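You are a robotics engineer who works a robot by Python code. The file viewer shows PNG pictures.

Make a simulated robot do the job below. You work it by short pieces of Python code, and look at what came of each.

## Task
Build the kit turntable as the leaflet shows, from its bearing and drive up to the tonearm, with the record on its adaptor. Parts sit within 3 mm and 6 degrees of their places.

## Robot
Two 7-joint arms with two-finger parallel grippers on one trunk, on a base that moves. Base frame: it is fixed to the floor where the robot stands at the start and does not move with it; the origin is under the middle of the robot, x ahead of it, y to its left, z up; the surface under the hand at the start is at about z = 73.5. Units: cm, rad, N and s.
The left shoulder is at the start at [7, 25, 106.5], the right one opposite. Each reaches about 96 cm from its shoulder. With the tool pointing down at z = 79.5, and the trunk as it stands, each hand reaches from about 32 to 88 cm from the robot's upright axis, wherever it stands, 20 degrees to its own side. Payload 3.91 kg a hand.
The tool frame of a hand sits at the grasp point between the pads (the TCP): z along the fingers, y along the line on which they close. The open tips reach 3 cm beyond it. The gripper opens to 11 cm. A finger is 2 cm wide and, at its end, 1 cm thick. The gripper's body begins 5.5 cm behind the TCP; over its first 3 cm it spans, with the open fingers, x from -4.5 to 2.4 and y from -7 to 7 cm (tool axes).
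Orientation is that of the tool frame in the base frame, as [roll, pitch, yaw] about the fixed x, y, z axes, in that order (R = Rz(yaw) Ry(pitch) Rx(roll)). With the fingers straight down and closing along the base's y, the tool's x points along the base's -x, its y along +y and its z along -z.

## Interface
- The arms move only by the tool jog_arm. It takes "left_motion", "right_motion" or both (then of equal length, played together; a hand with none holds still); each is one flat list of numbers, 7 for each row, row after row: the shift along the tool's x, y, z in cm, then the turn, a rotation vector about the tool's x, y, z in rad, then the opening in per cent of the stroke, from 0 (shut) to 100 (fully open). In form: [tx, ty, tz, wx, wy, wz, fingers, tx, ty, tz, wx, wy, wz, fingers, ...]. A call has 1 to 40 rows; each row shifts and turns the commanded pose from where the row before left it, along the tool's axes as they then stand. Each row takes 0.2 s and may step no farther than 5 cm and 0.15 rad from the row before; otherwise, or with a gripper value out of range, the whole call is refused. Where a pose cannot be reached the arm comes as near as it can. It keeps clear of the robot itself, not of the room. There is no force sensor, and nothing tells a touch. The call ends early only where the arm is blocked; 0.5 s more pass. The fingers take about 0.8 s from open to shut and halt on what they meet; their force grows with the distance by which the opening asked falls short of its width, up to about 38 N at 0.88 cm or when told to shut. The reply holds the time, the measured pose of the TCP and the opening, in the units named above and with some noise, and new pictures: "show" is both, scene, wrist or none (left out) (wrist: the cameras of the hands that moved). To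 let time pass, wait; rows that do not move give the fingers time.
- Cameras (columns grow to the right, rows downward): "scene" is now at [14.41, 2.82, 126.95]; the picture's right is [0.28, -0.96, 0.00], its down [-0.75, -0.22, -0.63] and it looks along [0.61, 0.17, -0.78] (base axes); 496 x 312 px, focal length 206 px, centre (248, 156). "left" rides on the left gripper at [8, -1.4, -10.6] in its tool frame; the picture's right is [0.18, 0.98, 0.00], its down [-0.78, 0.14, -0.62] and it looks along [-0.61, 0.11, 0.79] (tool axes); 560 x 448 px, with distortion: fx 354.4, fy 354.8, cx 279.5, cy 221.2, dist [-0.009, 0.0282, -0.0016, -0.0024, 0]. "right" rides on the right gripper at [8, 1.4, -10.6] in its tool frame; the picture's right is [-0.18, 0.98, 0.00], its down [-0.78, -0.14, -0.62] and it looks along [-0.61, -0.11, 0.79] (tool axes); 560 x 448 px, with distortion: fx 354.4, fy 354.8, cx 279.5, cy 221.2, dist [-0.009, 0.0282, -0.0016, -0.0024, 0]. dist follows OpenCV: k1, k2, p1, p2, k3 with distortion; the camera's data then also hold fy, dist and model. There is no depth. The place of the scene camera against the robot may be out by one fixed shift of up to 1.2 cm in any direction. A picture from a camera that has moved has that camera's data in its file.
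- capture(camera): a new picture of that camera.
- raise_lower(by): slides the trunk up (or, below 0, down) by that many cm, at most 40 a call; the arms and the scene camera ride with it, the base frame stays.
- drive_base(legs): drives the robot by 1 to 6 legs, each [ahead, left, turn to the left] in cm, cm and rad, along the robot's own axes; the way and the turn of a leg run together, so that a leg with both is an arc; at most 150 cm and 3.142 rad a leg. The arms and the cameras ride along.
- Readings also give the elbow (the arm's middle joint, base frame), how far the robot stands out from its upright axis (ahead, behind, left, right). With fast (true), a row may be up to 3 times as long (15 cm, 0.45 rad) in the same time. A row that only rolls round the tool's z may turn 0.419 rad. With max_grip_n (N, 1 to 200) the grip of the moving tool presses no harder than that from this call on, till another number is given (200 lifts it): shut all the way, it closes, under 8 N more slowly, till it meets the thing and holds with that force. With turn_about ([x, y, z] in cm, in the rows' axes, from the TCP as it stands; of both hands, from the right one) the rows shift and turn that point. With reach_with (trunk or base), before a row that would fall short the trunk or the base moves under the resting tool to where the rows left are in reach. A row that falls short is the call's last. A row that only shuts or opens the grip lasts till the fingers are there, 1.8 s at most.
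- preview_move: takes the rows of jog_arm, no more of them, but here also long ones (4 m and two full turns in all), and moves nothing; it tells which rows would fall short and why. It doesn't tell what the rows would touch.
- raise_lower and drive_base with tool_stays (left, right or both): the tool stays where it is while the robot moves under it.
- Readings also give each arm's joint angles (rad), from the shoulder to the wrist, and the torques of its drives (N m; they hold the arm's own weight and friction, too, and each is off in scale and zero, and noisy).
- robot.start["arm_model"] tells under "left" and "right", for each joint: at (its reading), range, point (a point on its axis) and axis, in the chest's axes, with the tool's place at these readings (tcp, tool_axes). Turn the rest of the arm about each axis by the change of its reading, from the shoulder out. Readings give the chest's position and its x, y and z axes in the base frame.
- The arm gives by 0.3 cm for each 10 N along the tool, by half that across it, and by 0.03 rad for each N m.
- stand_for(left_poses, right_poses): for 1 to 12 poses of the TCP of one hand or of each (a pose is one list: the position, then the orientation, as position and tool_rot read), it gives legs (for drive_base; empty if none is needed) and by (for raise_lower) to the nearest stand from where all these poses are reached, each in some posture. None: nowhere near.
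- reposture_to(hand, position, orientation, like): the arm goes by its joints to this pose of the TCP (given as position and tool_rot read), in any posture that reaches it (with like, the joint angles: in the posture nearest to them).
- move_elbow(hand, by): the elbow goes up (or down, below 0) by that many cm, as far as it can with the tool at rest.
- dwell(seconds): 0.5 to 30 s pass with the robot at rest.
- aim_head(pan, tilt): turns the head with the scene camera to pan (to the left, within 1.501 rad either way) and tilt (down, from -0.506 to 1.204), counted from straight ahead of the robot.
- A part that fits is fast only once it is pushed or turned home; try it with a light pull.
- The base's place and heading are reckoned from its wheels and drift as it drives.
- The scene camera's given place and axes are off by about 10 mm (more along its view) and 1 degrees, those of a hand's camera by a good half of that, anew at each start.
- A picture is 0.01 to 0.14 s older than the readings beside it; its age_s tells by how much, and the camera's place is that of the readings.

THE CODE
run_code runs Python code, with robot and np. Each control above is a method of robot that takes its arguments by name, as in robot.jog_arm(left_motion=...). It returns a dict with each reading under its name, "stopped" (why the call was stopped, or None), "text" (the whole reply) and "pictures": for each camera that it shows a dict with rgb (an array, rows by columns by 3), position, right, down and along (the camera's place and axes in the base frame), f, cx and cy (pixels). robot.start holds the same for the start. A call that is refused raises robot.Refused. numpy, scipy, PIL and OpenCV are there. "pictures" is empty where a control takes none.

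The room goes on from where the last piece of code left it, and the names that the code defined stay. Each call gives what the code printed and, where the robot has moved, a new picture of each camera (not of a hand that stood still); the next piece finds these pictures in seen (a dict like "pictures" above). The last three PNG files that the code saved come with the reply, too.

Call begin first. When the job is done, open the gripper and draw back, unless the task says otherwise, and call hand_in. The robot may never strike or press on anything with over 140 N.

Request:
begin()

```text
The code runs in /workdir/runs/start0.
t: 0.0
left_position: [38.44, 44.39, 107.63]
left_tool_rot: [-3.141, -0.002, -3.141]
left_opening: 10.99
left_joint angles: [0.147, 1.873, 0.267, 2.105, 2.047, -1.756, 0.599]
left_joint torques: [7.49, 17.57, 8.03, -3.81, 0.04, 0.02, -0.02]
left_elbow: [7.05, 62.97, 118.89]
right_position: [57.56, 5.24, 104.69]
right_tool_rot: [-3.139, -0.001, -3.141]
right_opening: 11.0
right_joint angles: [1.672, 0.127, -1.246, 1.422, -1.518, 1.916, -1.82]
right_joint torques: [32.02, 0.26, 4.8, -0.29, -0.04, -0.04, -0.17]
right_elbow: [46.66, -28.12, 111.52]
trunk travel left (down, up): [-50.0, 44.0]
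robot x, y, heading: [-0.11, 0.33, 0.002]
stands out: [62.3, 29.0, 71.6, 35.6]
chest position: [0.25, 0.16, 106.46]
chest axes: [[1.0, 0.0, -0.0033], [0.0, 1.0, -0.0018], [0.0033, 0.0018, 1.0]]
head pan, tilt: [0.281, 0.885]
at 0 s; pictures: scene, right, left
```

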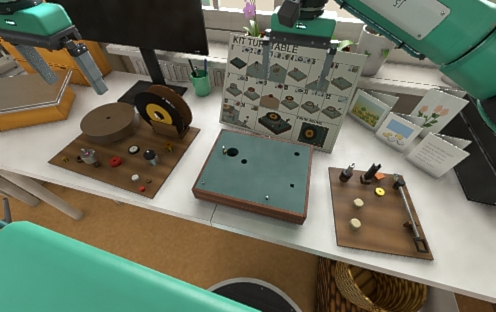

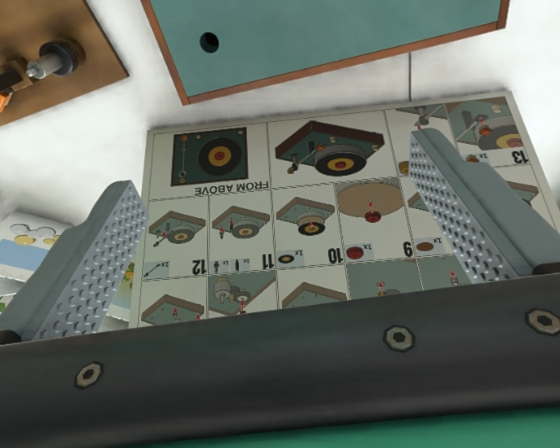

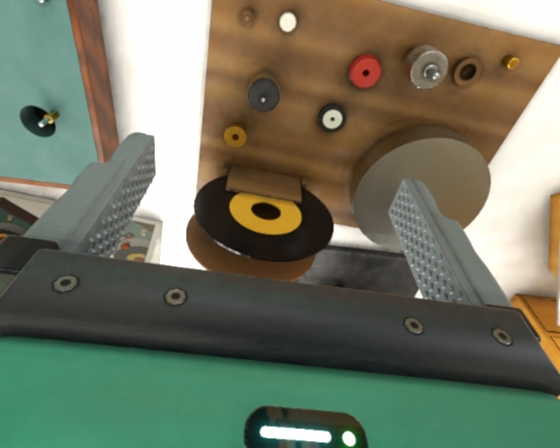

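```python
import numpy as np, cv2
from PIL import Image
print(robot.start.keys())
for k,v in robot.start.items():
    if k not in('pictures','text'): print(k,v)
for k,p in robot.start['pictures'].items():
    print(k,{a:(b if a!='rgb' else b.shape) for a,b in p.items()})
im=Image.fromarray(robot.start['pictures']['scene']['rgb']); im.resize((im.width*3,im.height*3),Image.LANCZOS).save('s.png')
```

```text
dict_keys(['stopped', 'text', 't', 'left_position', 'left_tool_rot', 'left_opening', 'left_joint angles', 'left_joint torques', 'left_elbow', 'right_position', 'right_tool_rot', 'right_opening', 'right_joint angles', 'right_joint torques', 'right_elbow', 'trunk travel left (down, up)', 'robot x, y, heading', 'stands out', 'chest position', 'chest axes', 'head pan, tilt', 'pictures', 'arm_model'])
stopped None
t 0.0
left_position [38.44, 44.39, 107.63]
left_tool_rot [-3.141, -0.002, -3.141]
left_opening 10.99
left_joint angles [0.147, 1.873, 0.267, 2.105, 2.047, -1.756, 0.599]
left_joint torques [7.49, 17.57, 8.03, -3.81, 0.04, 0.02, -0.02]
left_elbow [7.05, 62.97, 118.89]
right_position [57.56, 5.24, 104.69]
right_tool_rot [-3.139, -0.001, -3.141]
right_opening 11.0
right_joint angles [1.672, 0.127, -1.246, 1.422, -1.518, 1.916, -1.82]
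right_joint torques [32.02, 0.26, 4.8, -0.29, -0.04, -0.04, -0.17]
right_elbow [46.66, -28.12, 111.52]
trunk travel left (down, up) [-50.0, 44.0]
robot x, y, heading [-0.11, 0.33, 0.002]
stands out [62.3, 29.0, 71.6, 35.6]
chest position [0.25, 0.16, 106.46]
chest axes [[1.0, 0.0, -0.0033], [0.0, 1.0, -0.0018], [0.0033, 0.0018, 1.0]]
head pan, tilt [0.281, 0.885]
arm_model {'left': {'at': [0.14678, 1.87274, 0.26704, 2.10574, 2.04675, -1.75632, 0.59882], 'range': [[-1.15192, 2.96706], [-0.40143, 2.56563], [-2.56563, 2.56563], [0.03491, 2.51327], [-2.86234, 2.86234], [-2.00713, 2.00713], [-3.00197, 3.00197]], 'point': [[6.65, 17.25, 0.09], [6.65, 24.81, 0.1], [6.12, 36.26, 3.65], [6.71, 62.82, 12.72], [17.16, 57.81, 15.85], [37.56, 43.86, 20.56], [37.59, 43.87, 15.06]], 'axis': [[0.0, -1.0, -0.0018], [0.9888, -0.0003, 0.1494], [0.0444, -0.9542, -0.2958], [0.3986, 0.2884, -0.8706], [-0.8108, 0.5546, -0.1875], [-0.5637, -0.826, -0.0054], [-0.0055, -0.0028, 1.0]], 'slides': [False, False, False, False, False, False, False], 'tcp': [37.67, 43.91, 1.56], 'tool_axes': [[-1.0, 0.0, -0.0055], [0.0, 1.0, 0.0028], [0.0055, 0.0028, -1.0]]}, 'right': {'at': [1.67203, 0.12671, -1.24634, 1.42209, -1.51931, 1.91707, -1.82073], 'range': [[-1.15192, 2.96706], [-0.40143, 2.56563], [-2.56563, 2.56563], [0.03491, 2.51327], [-2.86234, 2.86234], [-2.00713, 2.00713], [-3.00197, 3.00197]], 'point': [[6.65, -17.63, 0.02], [6.65, -25.19, 0.01], [18.49, -26.71, 1.25], [46.29, -28.38, 4.8], [50.95, -18.13, 8.97], [56.76, 4.78, 17.59], [56.79, 4.79, 12.1]], 'axis': [[0.0, -1.0, -0.0018], [0.1043, 0.0018, -0.9945], [0.9866, -0.1266, 0.1032], [-0.1389, -0.318, 0.9379], [0.2311, 0.9105, 0.3429], [-0.9688, 0.2476, -0.0046], [0.0054, 0.0026, -1.0]], 'slides': [False, False, False, False, False, False, False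], 'tcp': [56.87, 4.83, -1.4], 'tool_axes': [[-1.0, 0.0002, -0.0054], [0.0002, 1.0, 0.0026], [0.0054, 0.0026, -1.0]]}}
scene {'position': array([ 14.41,   2.82, 126.95]), 'right': array([ 2.768e-01, -9.609e-01,  9.000e-04]), 'down': array([-0.7452, -0.2152, -0.6311]), 'along': array([ 0.6066,  0.174 , -0.7757]), 'f': 205.7, 'cx': 248.0, 'cy': 156.0, 'age_s': 0.023, 'rgb': (312, 496, 3)}
right {'position': array([ 49.63,   6.59, 115.22]), 'right': array([ 1.787e-01,  9.839e-01, -5.000e-04]), 'down': array([ 0.7762, -0.1407,  0.6145]), 'along': array([ 0.6046, -0.1103, -0.7889]), 'f': 354.4, 'cx': 279.5, 'cy': 221.2, 'fy': 354.8, 'dist': array([-0.009 ,  0.0282, -0.0016, -0.0024,  0.    ]), 'model': 'radial', 'age_s': 0.029, 'rgb': (448, 560, 3)}
left {'position': array([ 30.42,  42.7 , 118.14]), 'right': array([-1.775e-01,  9.841e-01, -5.000e-04]), 'down': array([0.7771, 0.1404, 0.6135]), 'along': array([ 0.6037,  0.1085, -0.7897]), 'f': 354.4, 'cx': 279.5, 'cy': 221.2, 'fy': 354.8, 'dist': array([-0.009 ,  0.0282, -0.0016, -0.0024,  0.    ]), 'model': 'radial', 'age_s': 0.036, 'rgb': (448, 560, 3)}
at 0 s; pictures: s.png
```

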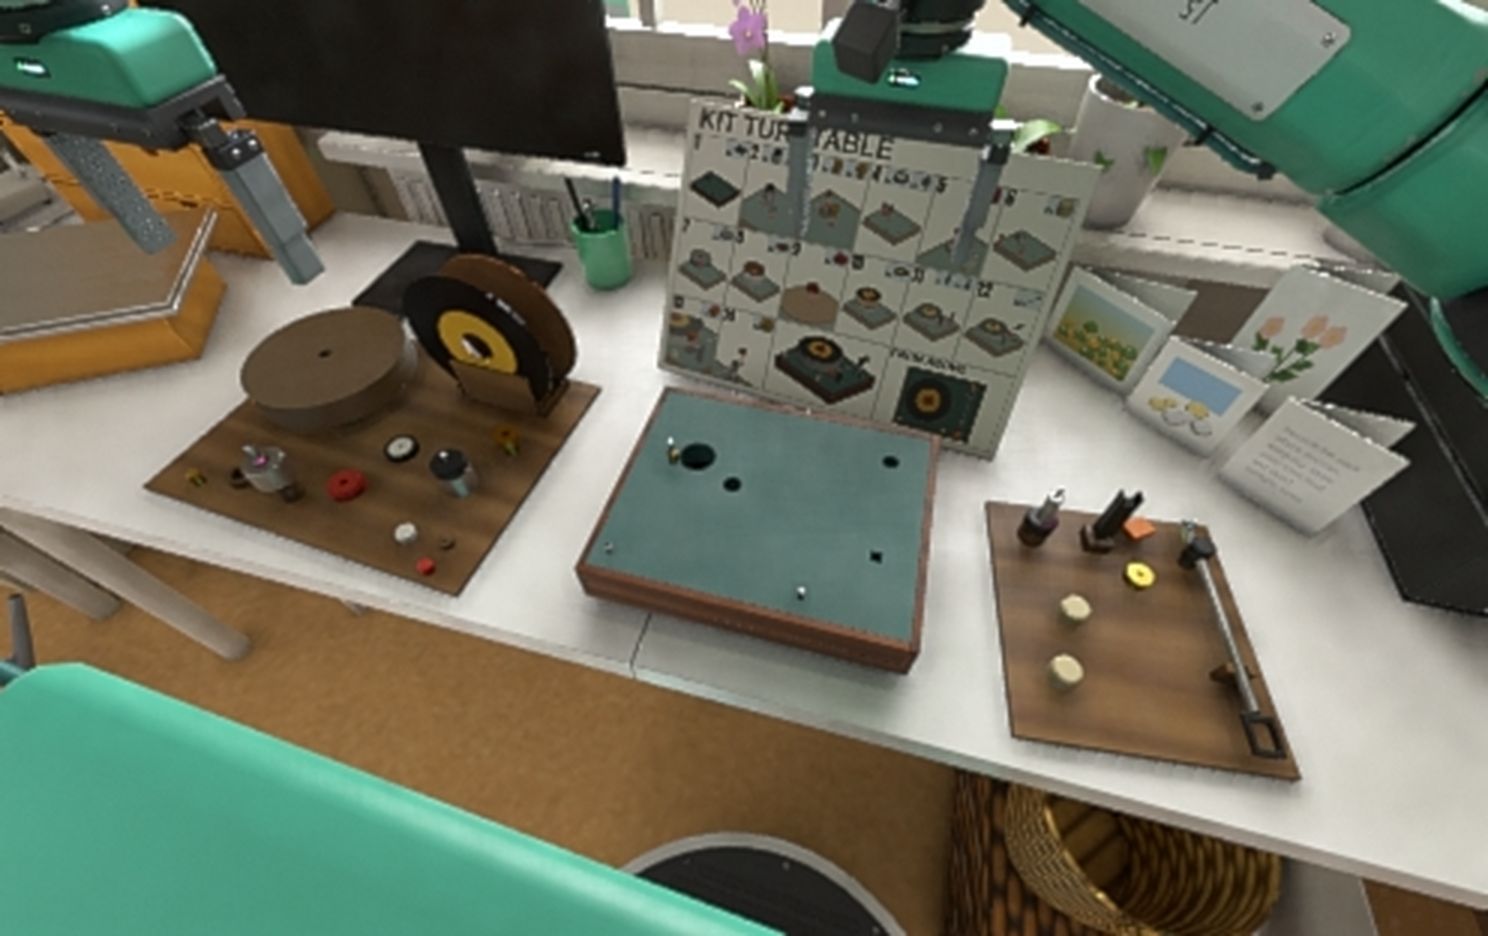

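```python
lib = r'''
import numpy as np, cv2, time, pickle, os
from PIL import Image, ImageDraw
from scipy.spatial.transform import Rotation as Rot
np.set_printoptions(precision=3,suppress=True,linewidth=160)
A=np.array
def unit(v):
    v=A(v,float); return v/np.linalg.norm(v)
def rpy2R(r): return Rot.from_euler('xyz',r).as_matrix()
def R2rpy(R): return Rot.from_matrix(R).as_euler('xyz')
def Rz(a): return Rot.from_rotvec([0,0,a]).as_matrix()
def Ry(a): return Rot.from_rotvec([0,a,0]).as_matrix()
def Rx(a): return Rot.from_rotvec([a,0,0]).as_matrix()
DOWN=A([[-1,0,0],[0,1,0],[0,0,-1.]])
def down(yaw_deg=0,tilt_deg=0):
    # yaw about base z; tilt>0: fingers point forward (away, along yawed +x)
    return Rz(np.radians(yaw_deg))@Ry(-np.radians(tilt_deg))@DOWN
def K_of(p): return A([[p['f'],0,p['cx']],[0,p.get('fy',p['f']),p['cy']],[0,0,1.]])
def D_of(p): return A(p.get('dist',np.zeros(5)),float)
def Rc_of(p):
    M=A([p['right'],p['down'],p['along']],float).T
    u,s,vt=np.linalg.svd(M); return u@vt
def ray(p,uv):
    n=cv2.undistortPoints(A(uv,float).reshape(1,1,2),K_of(p),D_of(p)).ravel()
    return A(p['position'],float), unit(Rc_of(p)@A([n[0],n[1],1.]))
def onz(p,uv,z):
    o,d=ray(p,uv); return o+d*(z-o[2])/d[2]
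def proj(p,P):
    P=A(P,float).reshape(-1,3); Q=(P-A(p['position']))@Rc_of(p)
    uv,_=cv2.projectPoints(Q,np.zeros(3),np.zeros(3),K_of(p),D_of(p)); uv=uv.reshape(-1,2)
    return uv[0] if len(uv)==1 else uv
def tri(obs):
    M=np.zeros((3,3));b=np.zeros(3);rs=[]
    for p,uv in obs:
        o,d=ray(p,uv);N=np.eye(3)-np.outer(d,d);M+=N;b+=N@o;rs.append((o,N))
    X=np.linalg.solve(M,b); return X,A([np.linalg.norm(N@(X-o)) for o,N in rs])
'''
open('lib0.py','w').write(lib); exec(lib)
p=robot.start['pictures']['scene']
for n,uv,z in [('leafBL',(220,122),73.5),('leafBR',(331,153),73.5),('plFL',(193,190),78),('plFR',(305,218),78),('plBL',(222,129),78),('plBR',(313,146),78),('plFLb',(194,198),74),('plFRb',(303,224),74),
 ('trayL1',(48,162),74),('trayL2',(152,197),74),('trayL3',(200,129),74),('trayR1',(329,167),74),('trayR2',(337,245),74),('trayR3',(433,259),74),('trayR4',(402,175),74),('edge',(211,222),73.5)]:
    print(n,onz(p,uv,z))
for uv in [(231,33),(366,55)]:
    o,d=ray(p,uv)
    for x in (70,75,80): print(uv,o+d*(x-o[0])/d[0])
```

```text
leafBL [69.502 29.915 73.5  ]
leafBR [ 65.282 -11.871  73.5  ]
plFL [37.179 24.806 78.   ]
plFR [37.662 -5.145 78.   ]
plBL [61.7   25.687 78.   ]
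plBR [62.413 -5.013 78.   ]
plFLb [36.754 25.195 74.   ]
plFRb [37.777 -5.47  74.   ]
trayL1 [35.443 76.223 74.   ]
trayL2 [33.721 36.847 74.   ]
trayL3 [63.295 35.404 74.   ]
trayR1 [ 58.635 -11.308  74.   ]
trayR2 [ 34.812 -14.094  74.   ]
trayR3 [ 37.825 -35.912  74.   ]
trayR4 [ 61.749 -33.098  74.   ]
edge [31.769 17.997 73.5  ]
(231, 33) [ 70.     23.457 105.435]
(231, 33) [ 75.     25.313 103.5  ]
(231, 33) [ 80.     27.169 101.565]
(366, 55) [ 70.    -10.523 104.086]
(366, 55) [ 75.    -11.723 102.029]
(366, 55) [ 80.    -12.923  99.973]
at 0 s; pictures: none, as the robot has not moved
```

```python
lib1 = r'''
S=dict(robot.start) if 'S' not in globals() else S
GRIP={'left':100.,'right':100.} if 'GRIP' not in globals() else GRIP
PICS={} if 'PICS' not in globals() else PICS
def upd(r):
    for k,v in r.items():
        if k not in('pictures',): S[k]=v
    return r
def pose(h): return A(S[h+'_position'],float), rpy2R(S[h+'_tool_rot'])
def mkrows(p0,R0,p1,R1,g,step=4.0,astep=0.12,n=None):
    dv=Rot.from_matrix(R0.T@R1).as_rotvec()
    if n is None: n=max(1,int(np.ceil(max(np.linalg.norm(p1-p0)/step,np.linalg.norm(dv)/astep))))
    rows=[];R=R0.copy();dR=Rot.from_rotvec(dv/n).as_matrix()
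    for i in range(n):
        rows.append(list(R.T@(p1-p0)/n)+list(dv/n)+[g]);R=R@dR
    return rows
def jog(h,rows,**kw):
    r=None
    for i in range(0,len(rows),40):
        r=upd(robot.jog_arm(**{h+'_motion':[float(x) for row in rows[i:i+40] for x in row]},**kw))
        GRIP[h]=rows[min(i+39,len(rows)-1)][6]
        if r['stopped']: print('STOPPED',r['stopped']);break
    return r
def err(h,p,R):
    p0,R0=pose(h); return p-p0, np.degrees(Rot.from_matrix(R@R0.T).as_rotvec())
def move(h,p=None,R=None,g=None,step=4.0,astep=0.12,quiet=False,**kw):
    p0,R0=pose(h); p=p0 if p is None else A(p,float); R=R0 if R is None else R
    g=GRIP[h] if g is None else g
    r=jog(h,mkrows(p0,R0,p,R,g,step,astep),**kw)
    e=err(h,p,R)
    if not quiet: print(h,'at',pose(h)[0],'err',e[0],e[1],'open',S[h+'_opening'])
    return r
def prev(h,*wps):
    p0,R0=pose(h);rows=[]
    for p,R in wps:
        p=A(p,float);rows+=mkrows(p0,R0,p,R,GRIP[h],step=10,astep=0.3);p0,R0=p,R
    r=robot.preview_move(**{h+'_motion':[float(x) for row in rows for x in row]})
    print(r['text']);return r
def cap(c,name=None):
    r=robot.capture(camera=c);upd(r);p=r['pictures'][c]
    if c!='scene': p['tp'],p['tR']=pose(c); p['open']=S[c+'_opening']
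    p['cam']=c
    if name: PICS[name]=p; pickle.dump(p,open('pic_%s.pkl'%name,'wb'))
    return p
def show(p,fn='a.png',box=None,k=2,rot=False,marks=None,grid=None):
    im=Image.fromarray(p['rgb'] if isinstance(p,dict) else p)
    if box is None: box=(0,0,im.width,im.height)
    box=tuple(int(round(b)) for b in box)
    im=im.crop(box); im=im.resize((int(im.width*k),int(im.height*k)),Image.BICUBIC)
    d=ImageDraw.Draw(im)
    T=lambda u,v:((u-box[0]+.5)*k-.5,(v-box[1]+.5)*k-.5)
    if grid:
        for u in range((box[0]//grid+1)*grid,box[2],grid):
            x=T(u,0)[0]; d.line([(x,0),(x,8)],fill=(255,255,0)); d.text((x+2,8),str(u),fill=(255,255,0))
            for v in range((box[1]//grid+1)*grid,box[3],grid):
                y=T(0,v)[1]; d.point([(x,y),(x+1,y),(x-1,y),(x,y+1),(x,y-1)],fill=(255,255,0))
        for v in range((box[1]//grid+1)*grid,box[3],grid):
            y=T(0,v)[1]; d.line([(0,y),(8,y)],fill=(255,255,0)); d.text((10,y-5),str(v),fill=(255,255,0))
    if marks is not None:
        for m in marks:
            m=A(m,float)
            if m.ndim==1:
                x,y=T(*m); d.line([(x-5,y),(x+5,y)],fill=(255,0,255)); d.line([(x,y-5),(x,y+5)],fill=(255,0,255))
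            else: d.line([T(*q) for q in m],fill=(0,255,0))
    if rot: im=im.rotate(180)
    if fn: im.save(fn)
    return im
'''
open('lib1.py','w').write(lib1); exec(lib1)
prev('right',([52,8,100],down(0,35)))
r=move('right',[52,8,100],down(10,35))
print(r['text'])
p=cap('right','leaf0'); show(p,'a.png',k=2.5,rot=True)
```

```text
every row is in reach
right at [51.92  7.87 99.94] err [0.08 0.13 0.06] [-0.267 -0.271  0.067] open 11.0
t: 1.8
left_position: [38.46, 44.42, 107.61]
left_tool_rot: [-3.139, -0.002, -3.141]
left_opening: 10.99
left_joint angles: [0.145, 1.871, 0.265, 2.105, 2.046, -1.756, 0.599]
left_joint torques: [7.18, 17.58, 8.2, -3.89, 0.01, -0.01, -0.06]
left_elbow: [7.33, 62.97, 119.05]
right_position: [51.92, 7.87, 99.94]
right_tool_rot: [3.135, 0.607, -2.972]
right_opening: 11.0
right_joint angles: [1.772, 0.199, -1.51, 1.946, -1.962, 1.59, -1.569]
right_joint torques: [27.7, 0.0, 5.42, -1.51, -0.78, -0.02, -0.07]
right_elbow: [45.94, -30.89, 114.68]
right joints allow a turn about the tool's z of: [4.712, -1.396]
trunk travel left (down, up): [-50.0, 44.0]
robot x, y, heading: [-0.11, 0.33, 0.002]
stands out: [55.4, 29.0, 71.6, 37.0]
chest position: [0.34, 0.16, 106.68]
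chest axes: [[1.0, 0.0, -0.003], [0.0, 1.0, -0.0017], [0.003, 0.0017, 1.0]]
head pan, tilt: [0.281, 0.885]
at 2 s; pictures: scene, right, a.png
```

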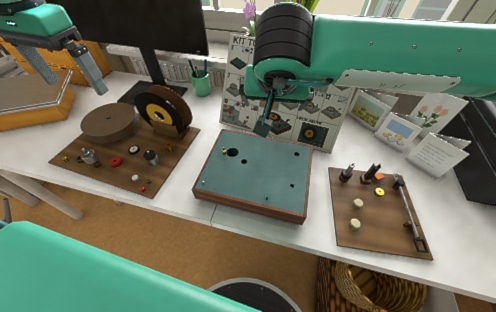

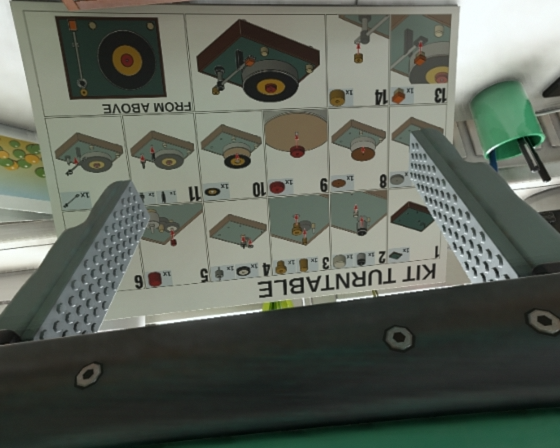

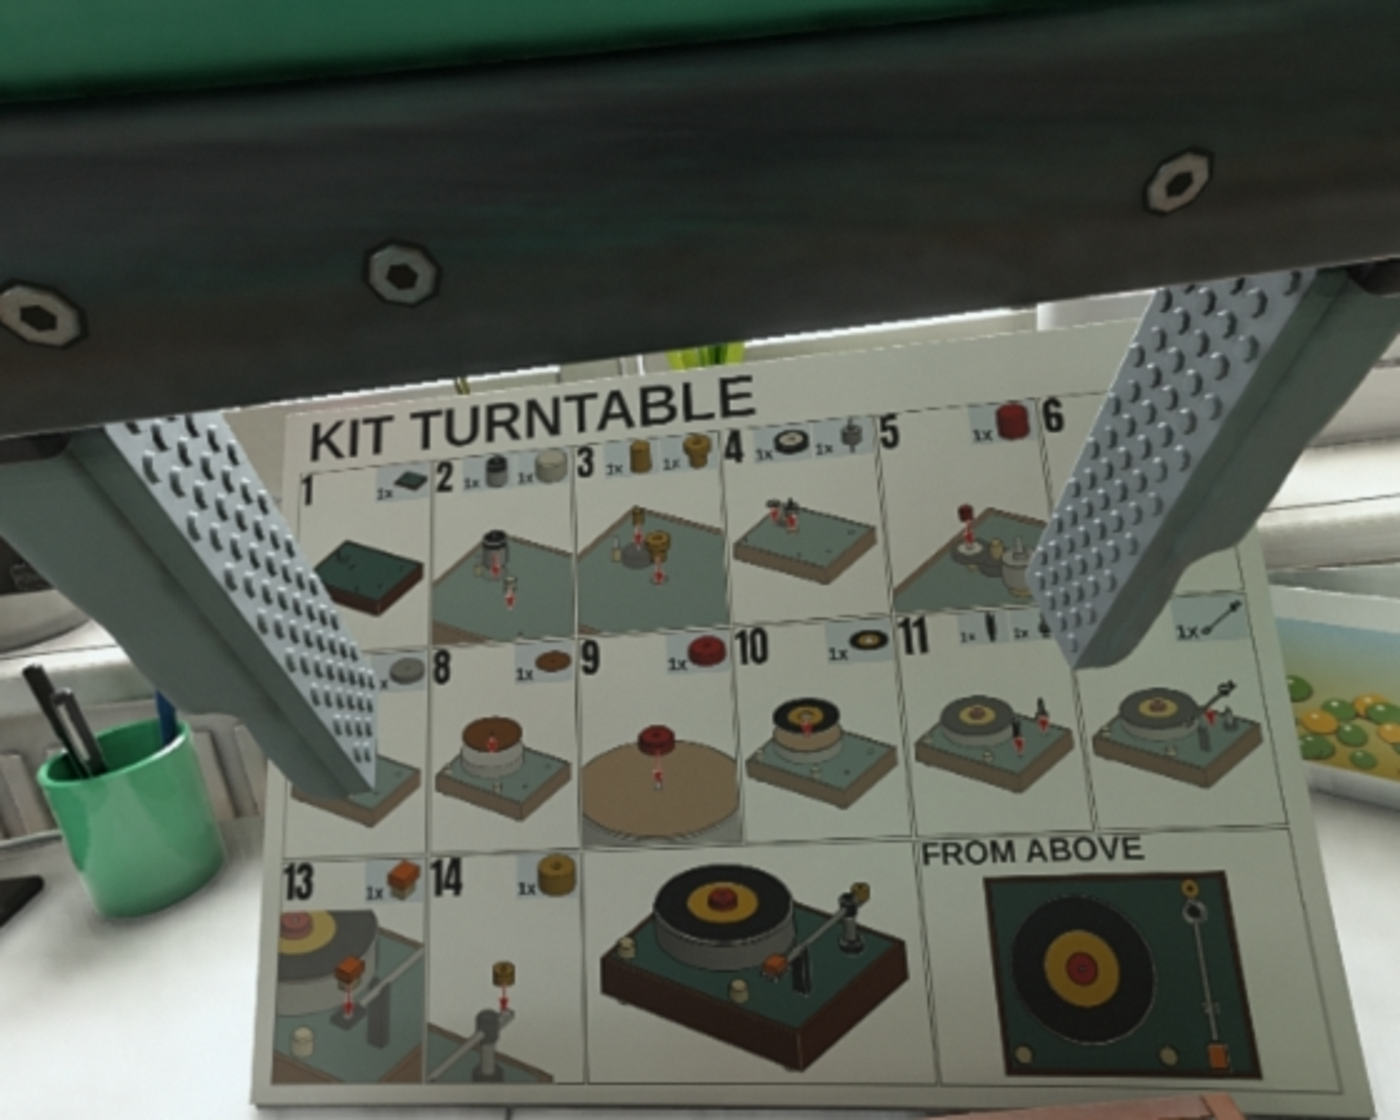

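```python
p0=robot.start['pictures']['right'];p1=PICS['leaf0']
pts=[]
for a,b in [((218,156),(127.1,60.3)),((355,253),(276.7,187.1)),((471,157),(398.3,97.5)),((160,268),(71.5,200.7)),((511,91),(459.5,6.5))]:
    X,e=tri([(p0,a),(p1,b)]);print(X,e);pts.append(X)
pts=A(pts);c=pts.mean(0);n=np.linalg.svd(pts-c)[2][2];n*=np.sign(-n[0]);print(c,n)
def onpl(p,uv,c,n):
    o,d=ray(p,uv);return o+d*((c-o)@n)/(d@n)
for uv in [(445,282),(459.5,6.5),(11,0),(200,302)]: print(onpl(p1,uv,c,n))
LEAF=(c,n)
```

```text
[67.606 -4.084 77.619] [0.045 0.045]
[75.141  9.515 88.931] [0.198 0.198]
[70.252 22.899 82.15 ] [0.16 0.16]
[ 73.29  -10.898  89.225] [0.563 0.563]
[67.69  30.452 73.456] [0.181 0.181]
[70.796  9.576 82.276] [-0.88   0.045  0.472]
[ 81.509  28.631 100.421]
[67.318 29.944 73.853]
[ 64.731 -13.128  73.14 ]
[79.75  -0.308 99.904]
at 2 s; pictures: none, as the robot has not moved
```

```python
lib2=r'''
CAMT={'left':A([8,-1.4,-10.6]),'right':A([8,1.4,-10.6])}
def camR(h):
    p=robot.start['pictures'][h];return rpy2R(robot.start[h+'_tool_rot']).T@Rc_of(p)
CAMR={h:camR(h) for h in('left','right')}
def look(h,T,R,d,uv=(279.5,130)):
    v=R@CAMR[h]@unit([(uv[0]-279.5)/354.4,(uv[1]-221.2)/354.8,1])
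    return A(T,float)-d*v-R@CAMT[h]
def rectify(p,o,ex,ey,w,h,s,fn=None):
    # plane picture: origin o (top left), ex right, ey down, size w x h cm, s px/cm
    u,v=np.meshgrid(np.arange(int(w*s))/s,np.arange(int(h*s))/s)
    P=A(o)+u[...,None]*A(ex)+v[...,None]*A(ey)
    Q=(P.reshape(-1,3)-A(p['position']))@Rc_of(p)
    x=Q[:,0]/Q[:,2];y=Q[:,1]/Q[:,2];k1,k2,p1,p2,k3=D_of(p);r2=x*x+y*y;f=1+k1*r2+k2*r2*r2
    K=K_of(p);U=(x*f+2*p1*x*y+p2*(r2+2*x*x))*K[0,0]+K[0,2];V=(y*f+p1*(r2+2*y*y)+2*p2*x*y)*K[1,1]+K[1,2]
    U[Q[:,2]<=0]=-1
    im=cv2.remap(p['rgb'],U.reshape(u.shape).astype('f4'),V.reshape(u.shape).astype('f4'),cv2.INTER_CUBIC)
    if fn: Image.fromarray(im).save(fn)
    return im
'''
open('lib2.py','w').write(lib2); exec(lib2)
c,n=LEAF
ex=unit(np.cross([0,0,1],n)); ey=np.cross(ex,n); ey*=-np.sign(ey[2]); print(ex,ey)
def leafpt(y,z):
    x=c[0]-(n[1]*(y-c[1])+n[2]*(z-c[2]))/n[0];return A([x,y,z])
def leafshot(y,z,tilt,fn,d=19.5,yaw=0):
    T=leafpt(y,z);R=down(yaw,tilt);P=look('right',T,R,d,(279.5,115))
    cl=min((P+R@A([a,b,3])-c)@n for a in(-1,1) for b in(-7,7));print('clear',cl,P)
    assert cl>1.8
    move('right',P,R);p=cap('right',fn)
    show(p,fn+'.png',box=(60,0,500,290),k=3.4,rot=True)
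leafshot(17,94,48,'L1')
leafshot(5,94,48,'L2')
leafshot(-6,94,48,'L3')
```

```text
[-0.051 -0.999  0.   ] [-0.472  0.024 -0.881]
clear 3.628008654893299 [72.531 16.83  99.83 ]
right at [72.28 16.93 99.98] err [ 0.251 -0.1   -0.15 ] [0.137 0.529 0.188] open 11.0
clear 3.628008654893301 [71.916  4.83  99.83 ]
right at [72.25  4.66 99.88] err [-0.334  0.17  -0.05 ] [ 0.368  0.015 -0.027] open 11.0
clear 3.628008654893308 [71.354 -6.17  99.83 ]
right at [71.11 -6.16 99.85] err [ 0.244 -0.01  -0.02 ] [-0.177 -0.33  -0.046] open 11.0
at 7 s; pictures: scene, right, L1.png, L2.png, L3.png
```

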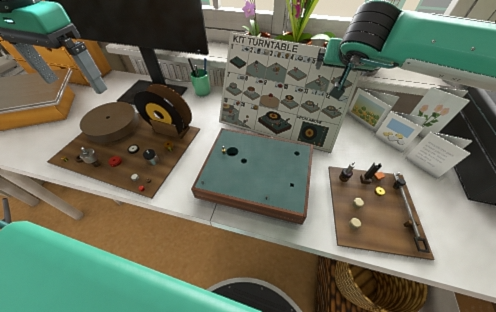

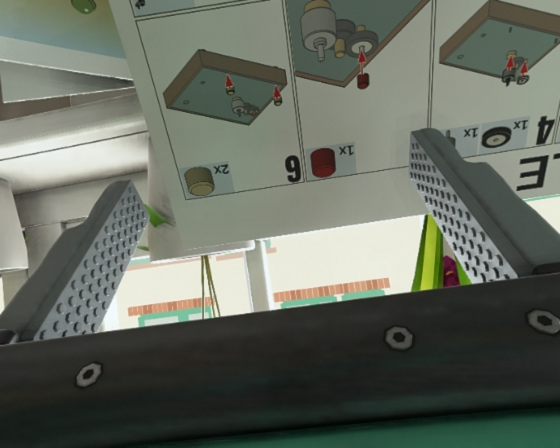

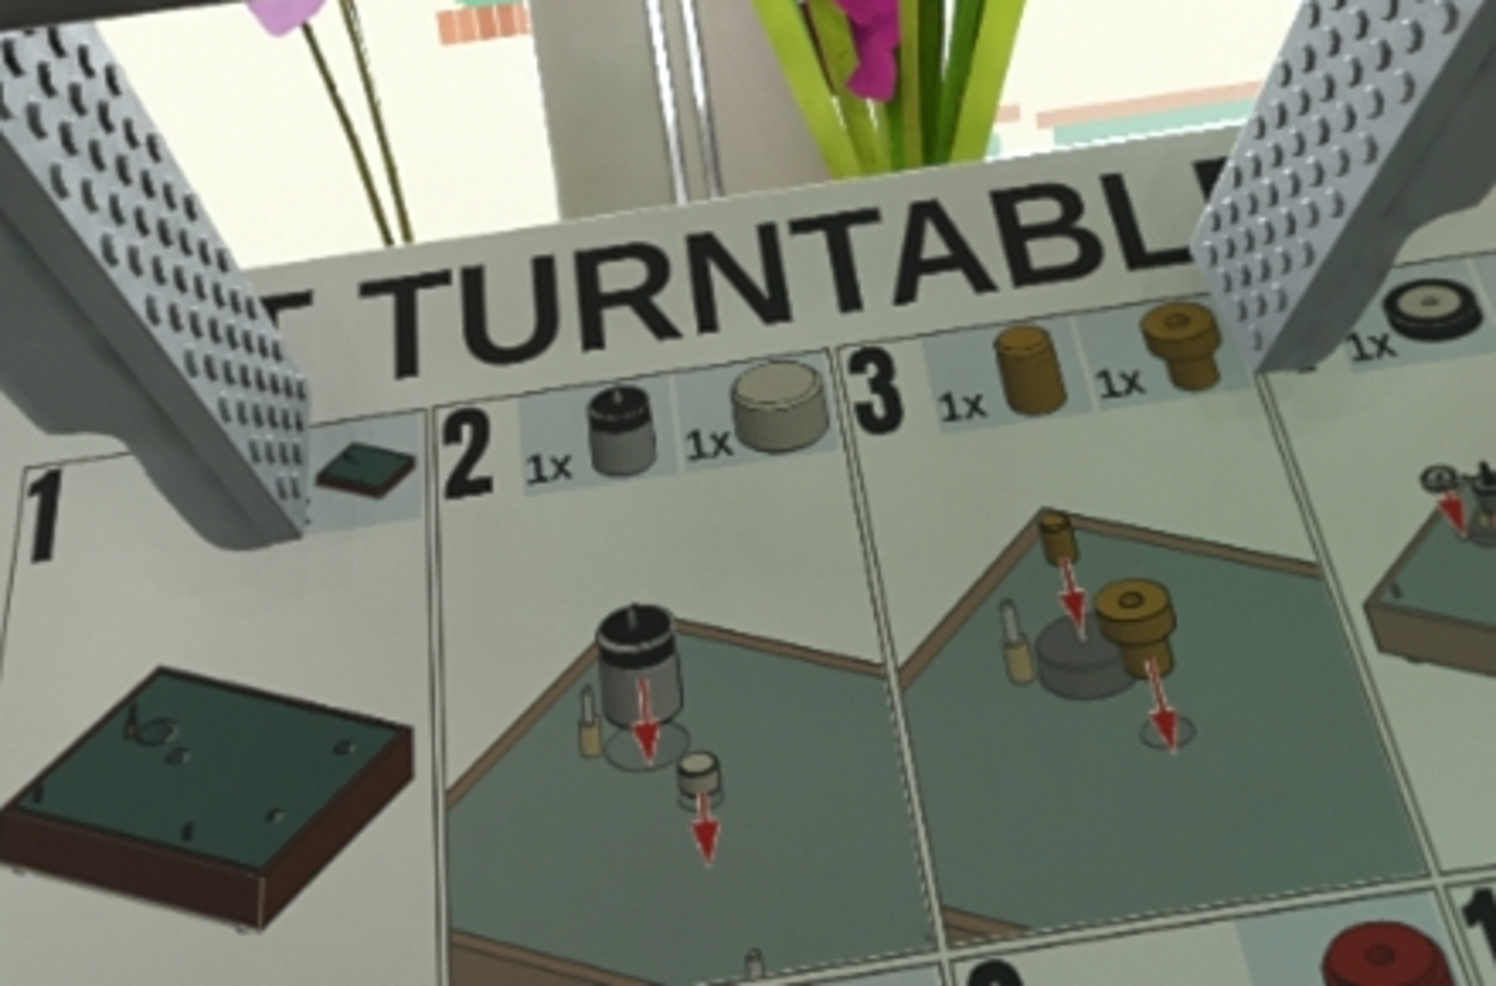

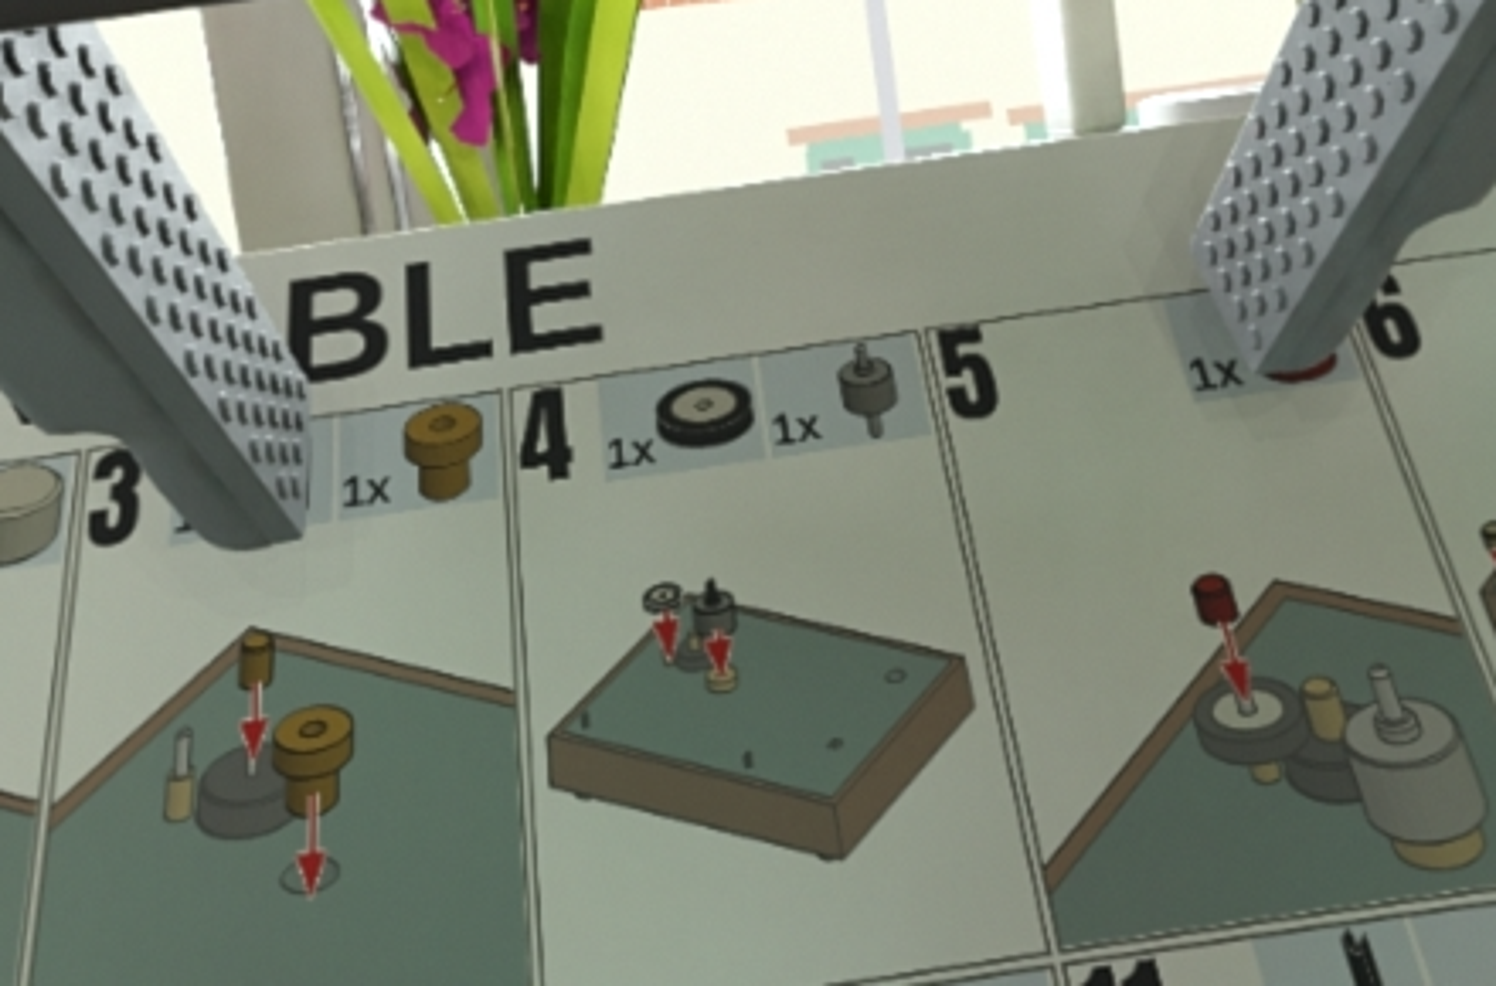

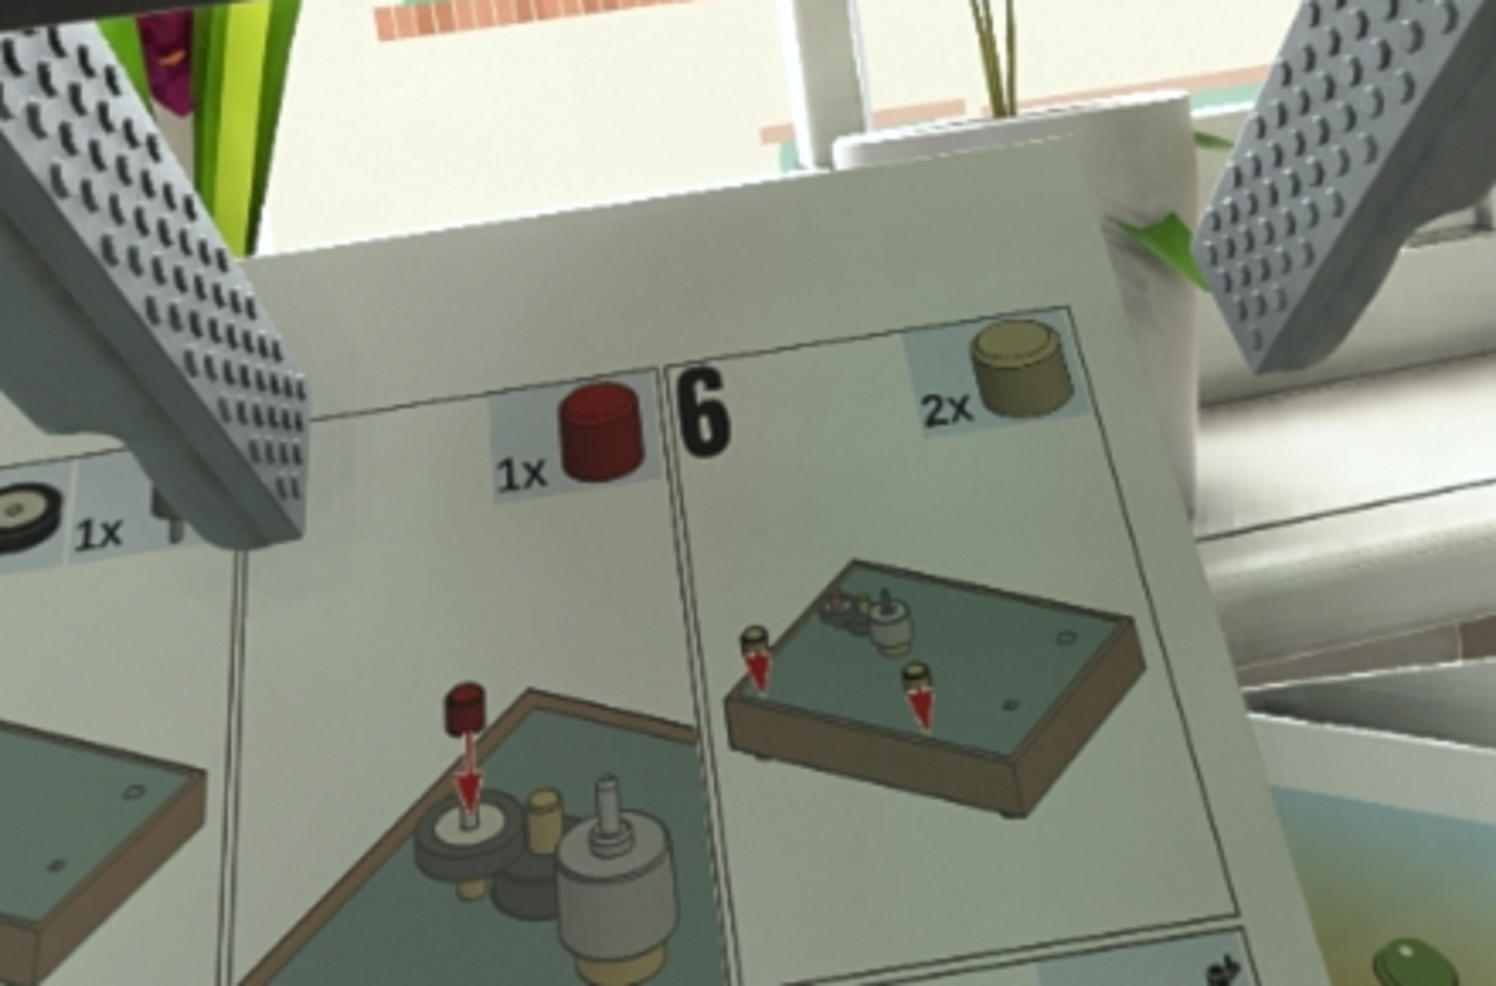

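```python
leafshot(-6,85.5,48,'L4')
leafshot(7,85.5,48,'L5')
leafshot(20,85.5,48,'L6')
```

```text
clear 3.628008654893308 [66.792 -6.17  91.33 ]
right at [67.05 -6.16 91.5 ] err [-0.258 -0.01  -0.17 ] [-0.177 -0.33  -0.046] open 11.0
clear 3.6280086548933 [67.457  6.83  91.33 ]
right at [67.29  6.85 91.2 ] err [ 0.167 -0.02   0.13 ] [-0.175  0.244  0.125] open 11.0
clear 3.6280086548933044 [68.123 19.83  91.33 ]
right at [68.26 19.82 90.8 ] err [-0.137  0.01   0.53 ] [ 0.484 -0.098 -0.128] open 11.0
at 12 s; pictures: scene, right, L4.png, L5.png, L6.png
```

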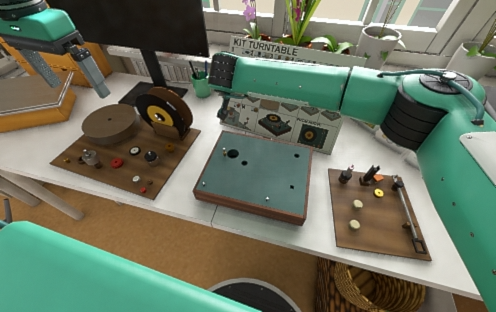

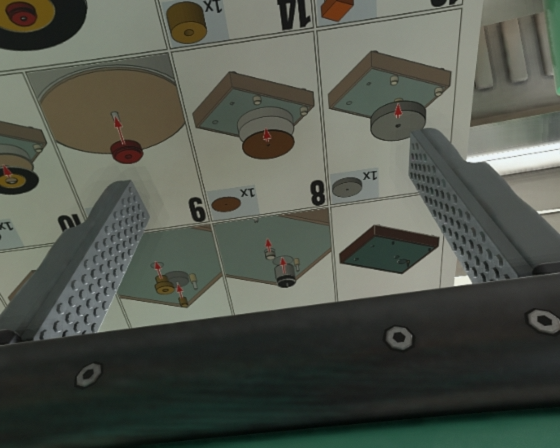

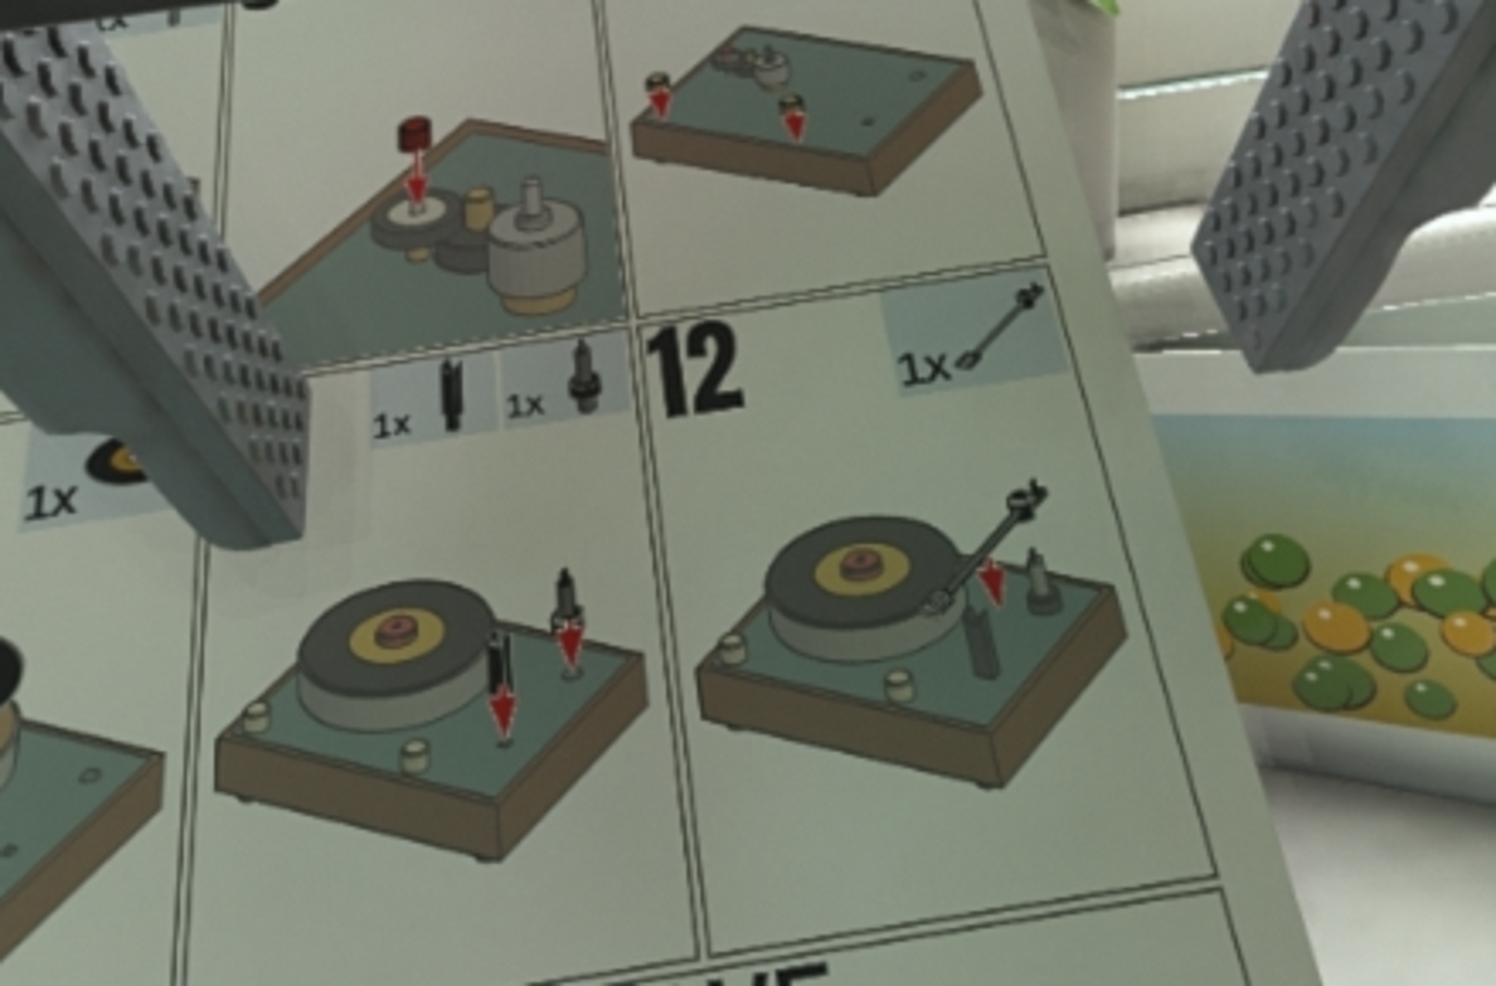

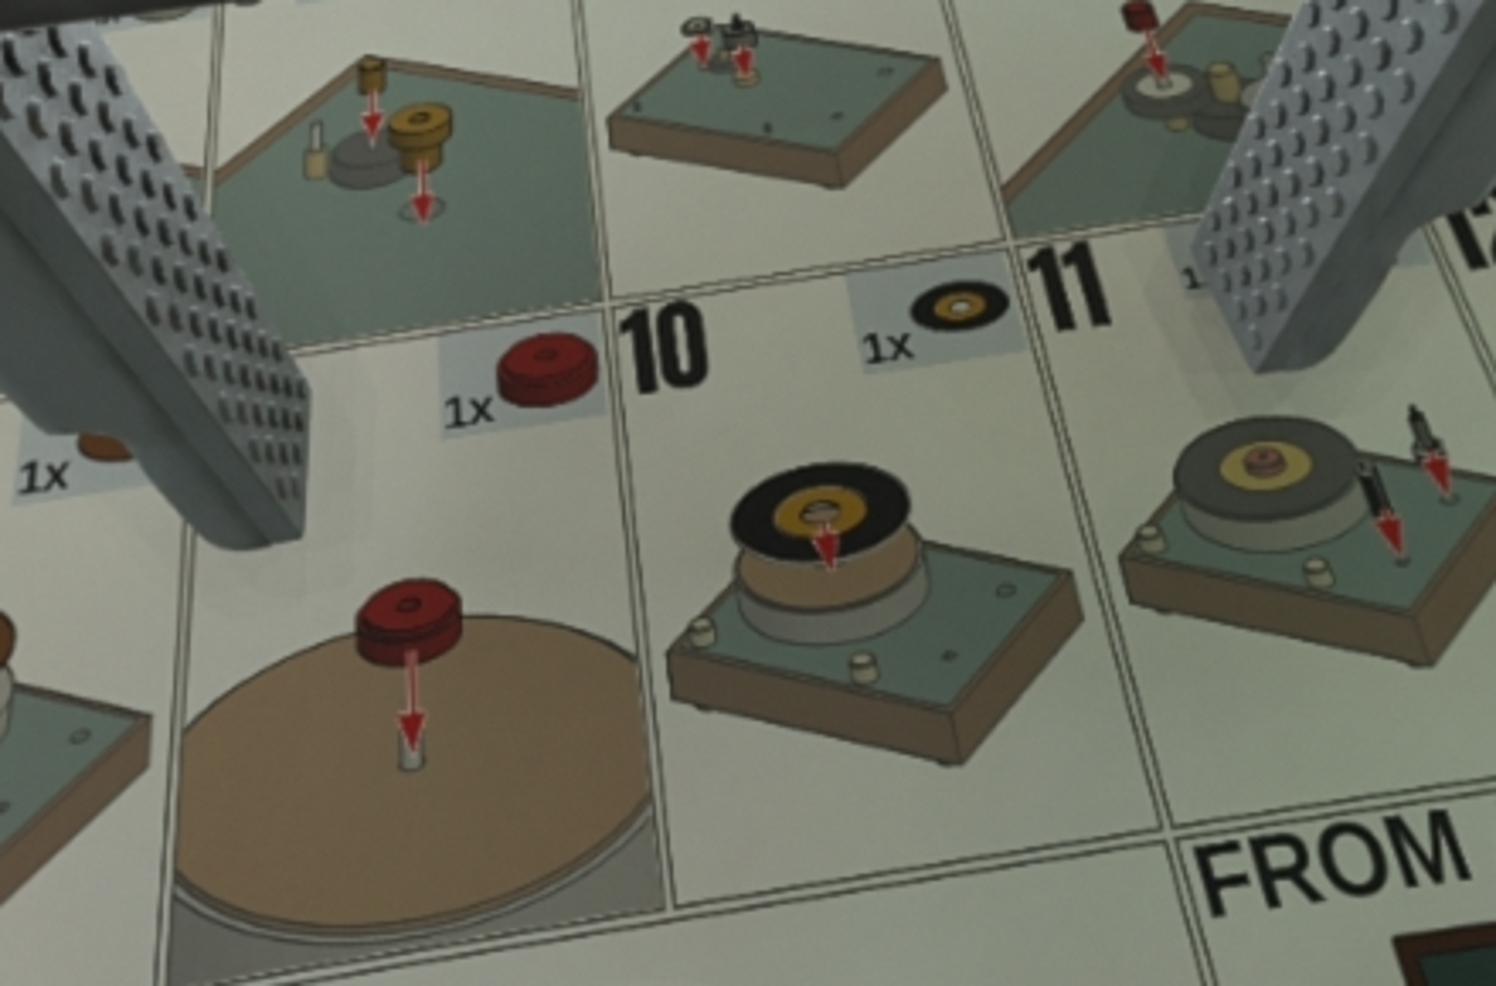

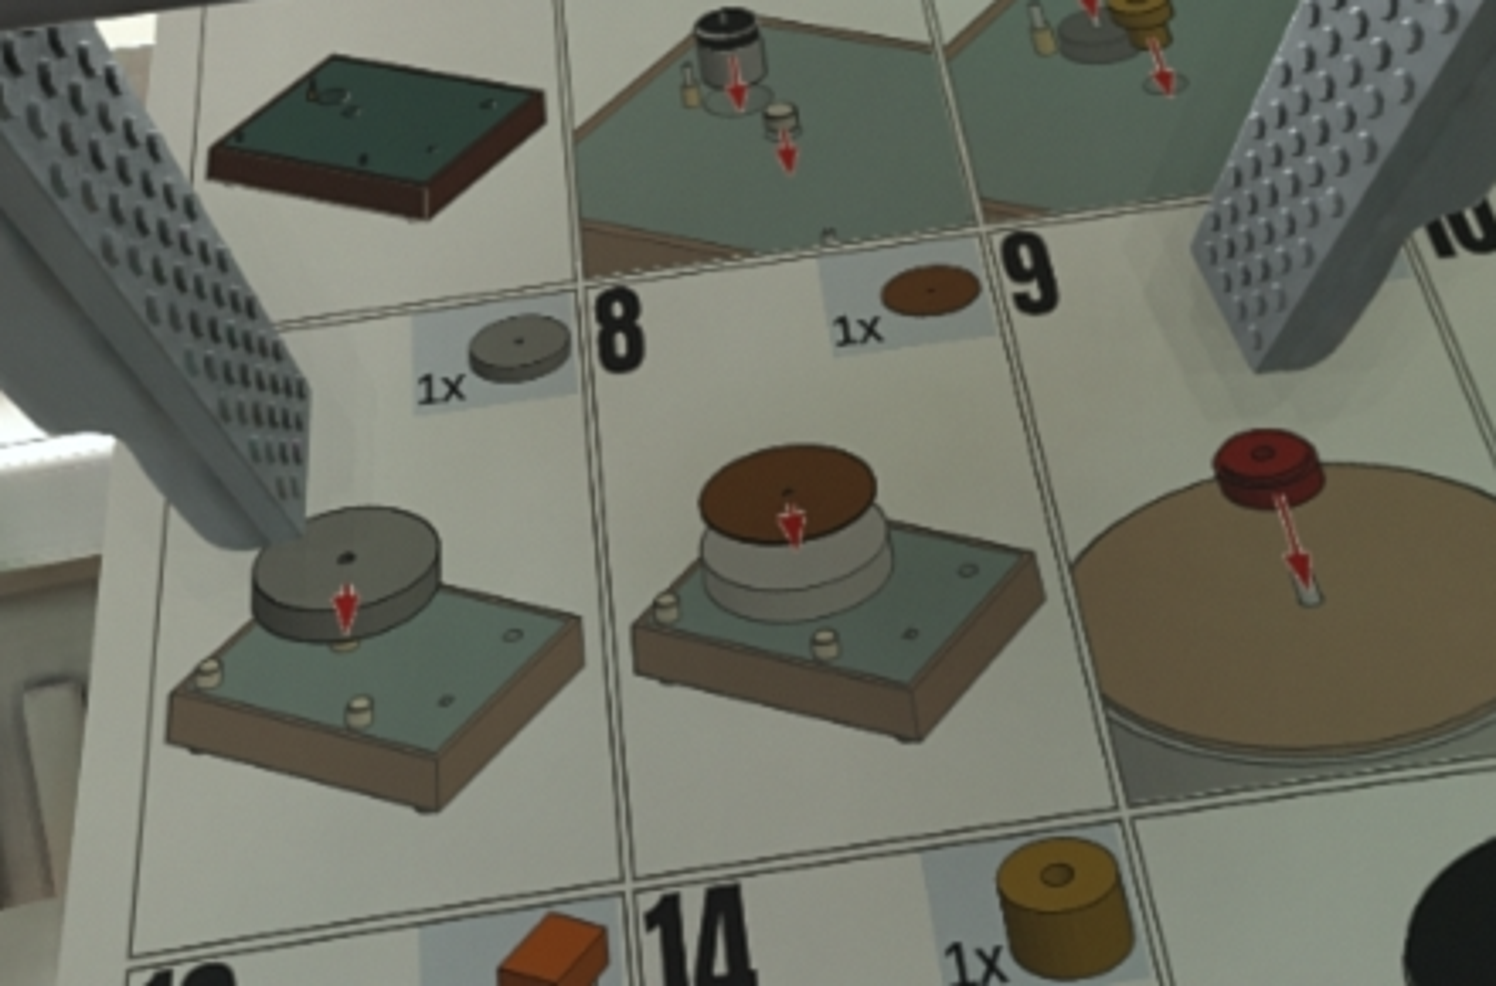

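```python
print(S['right_elbow'],S['right_joint angles'],S['chest position'])
leafshot(21,78.5,33,'L7',d=20)
print(S['right_elbow'])
leafshot(8,78.5,33,'L8',d=20)
leafshot(-5,78.5,33,'L9',d=20)
print(S['right_elbow'])
```

```text
[46.15, -16.68, 108.13] [1.592, -0.166, -1.691, 1.257, -2.36, 1.382, -1.595] [0.23, 0.36, 107.2]
clear 3.1977649040884772 [65.691 20.861 85.702]
right at [65.68 20.91 85.91] err [ 0.011 -0.049 -0.208] [-0.221  0.289 -0.235] open 11.0
[45.71, -15.19, 104.3]
clear 3.1977649040884852 [65.025  7.861 85.702]
right at [64.85  7.78 86.  ] err [ 0.175  0.081 -0.298] [-0.268  0.06   0.146] open 11.0
clear 3.197764904088481 [64.36  -5.139 85.702]
right at [64.49 -4.96 85.45] err [-0.13  -0.179  0.252] [0.316 0.117 0.115] open 11.0
[43.98, -40.37, 104.64]
at 15 s; pictures: scene, right, L7.png, L8.png, L9.png
```

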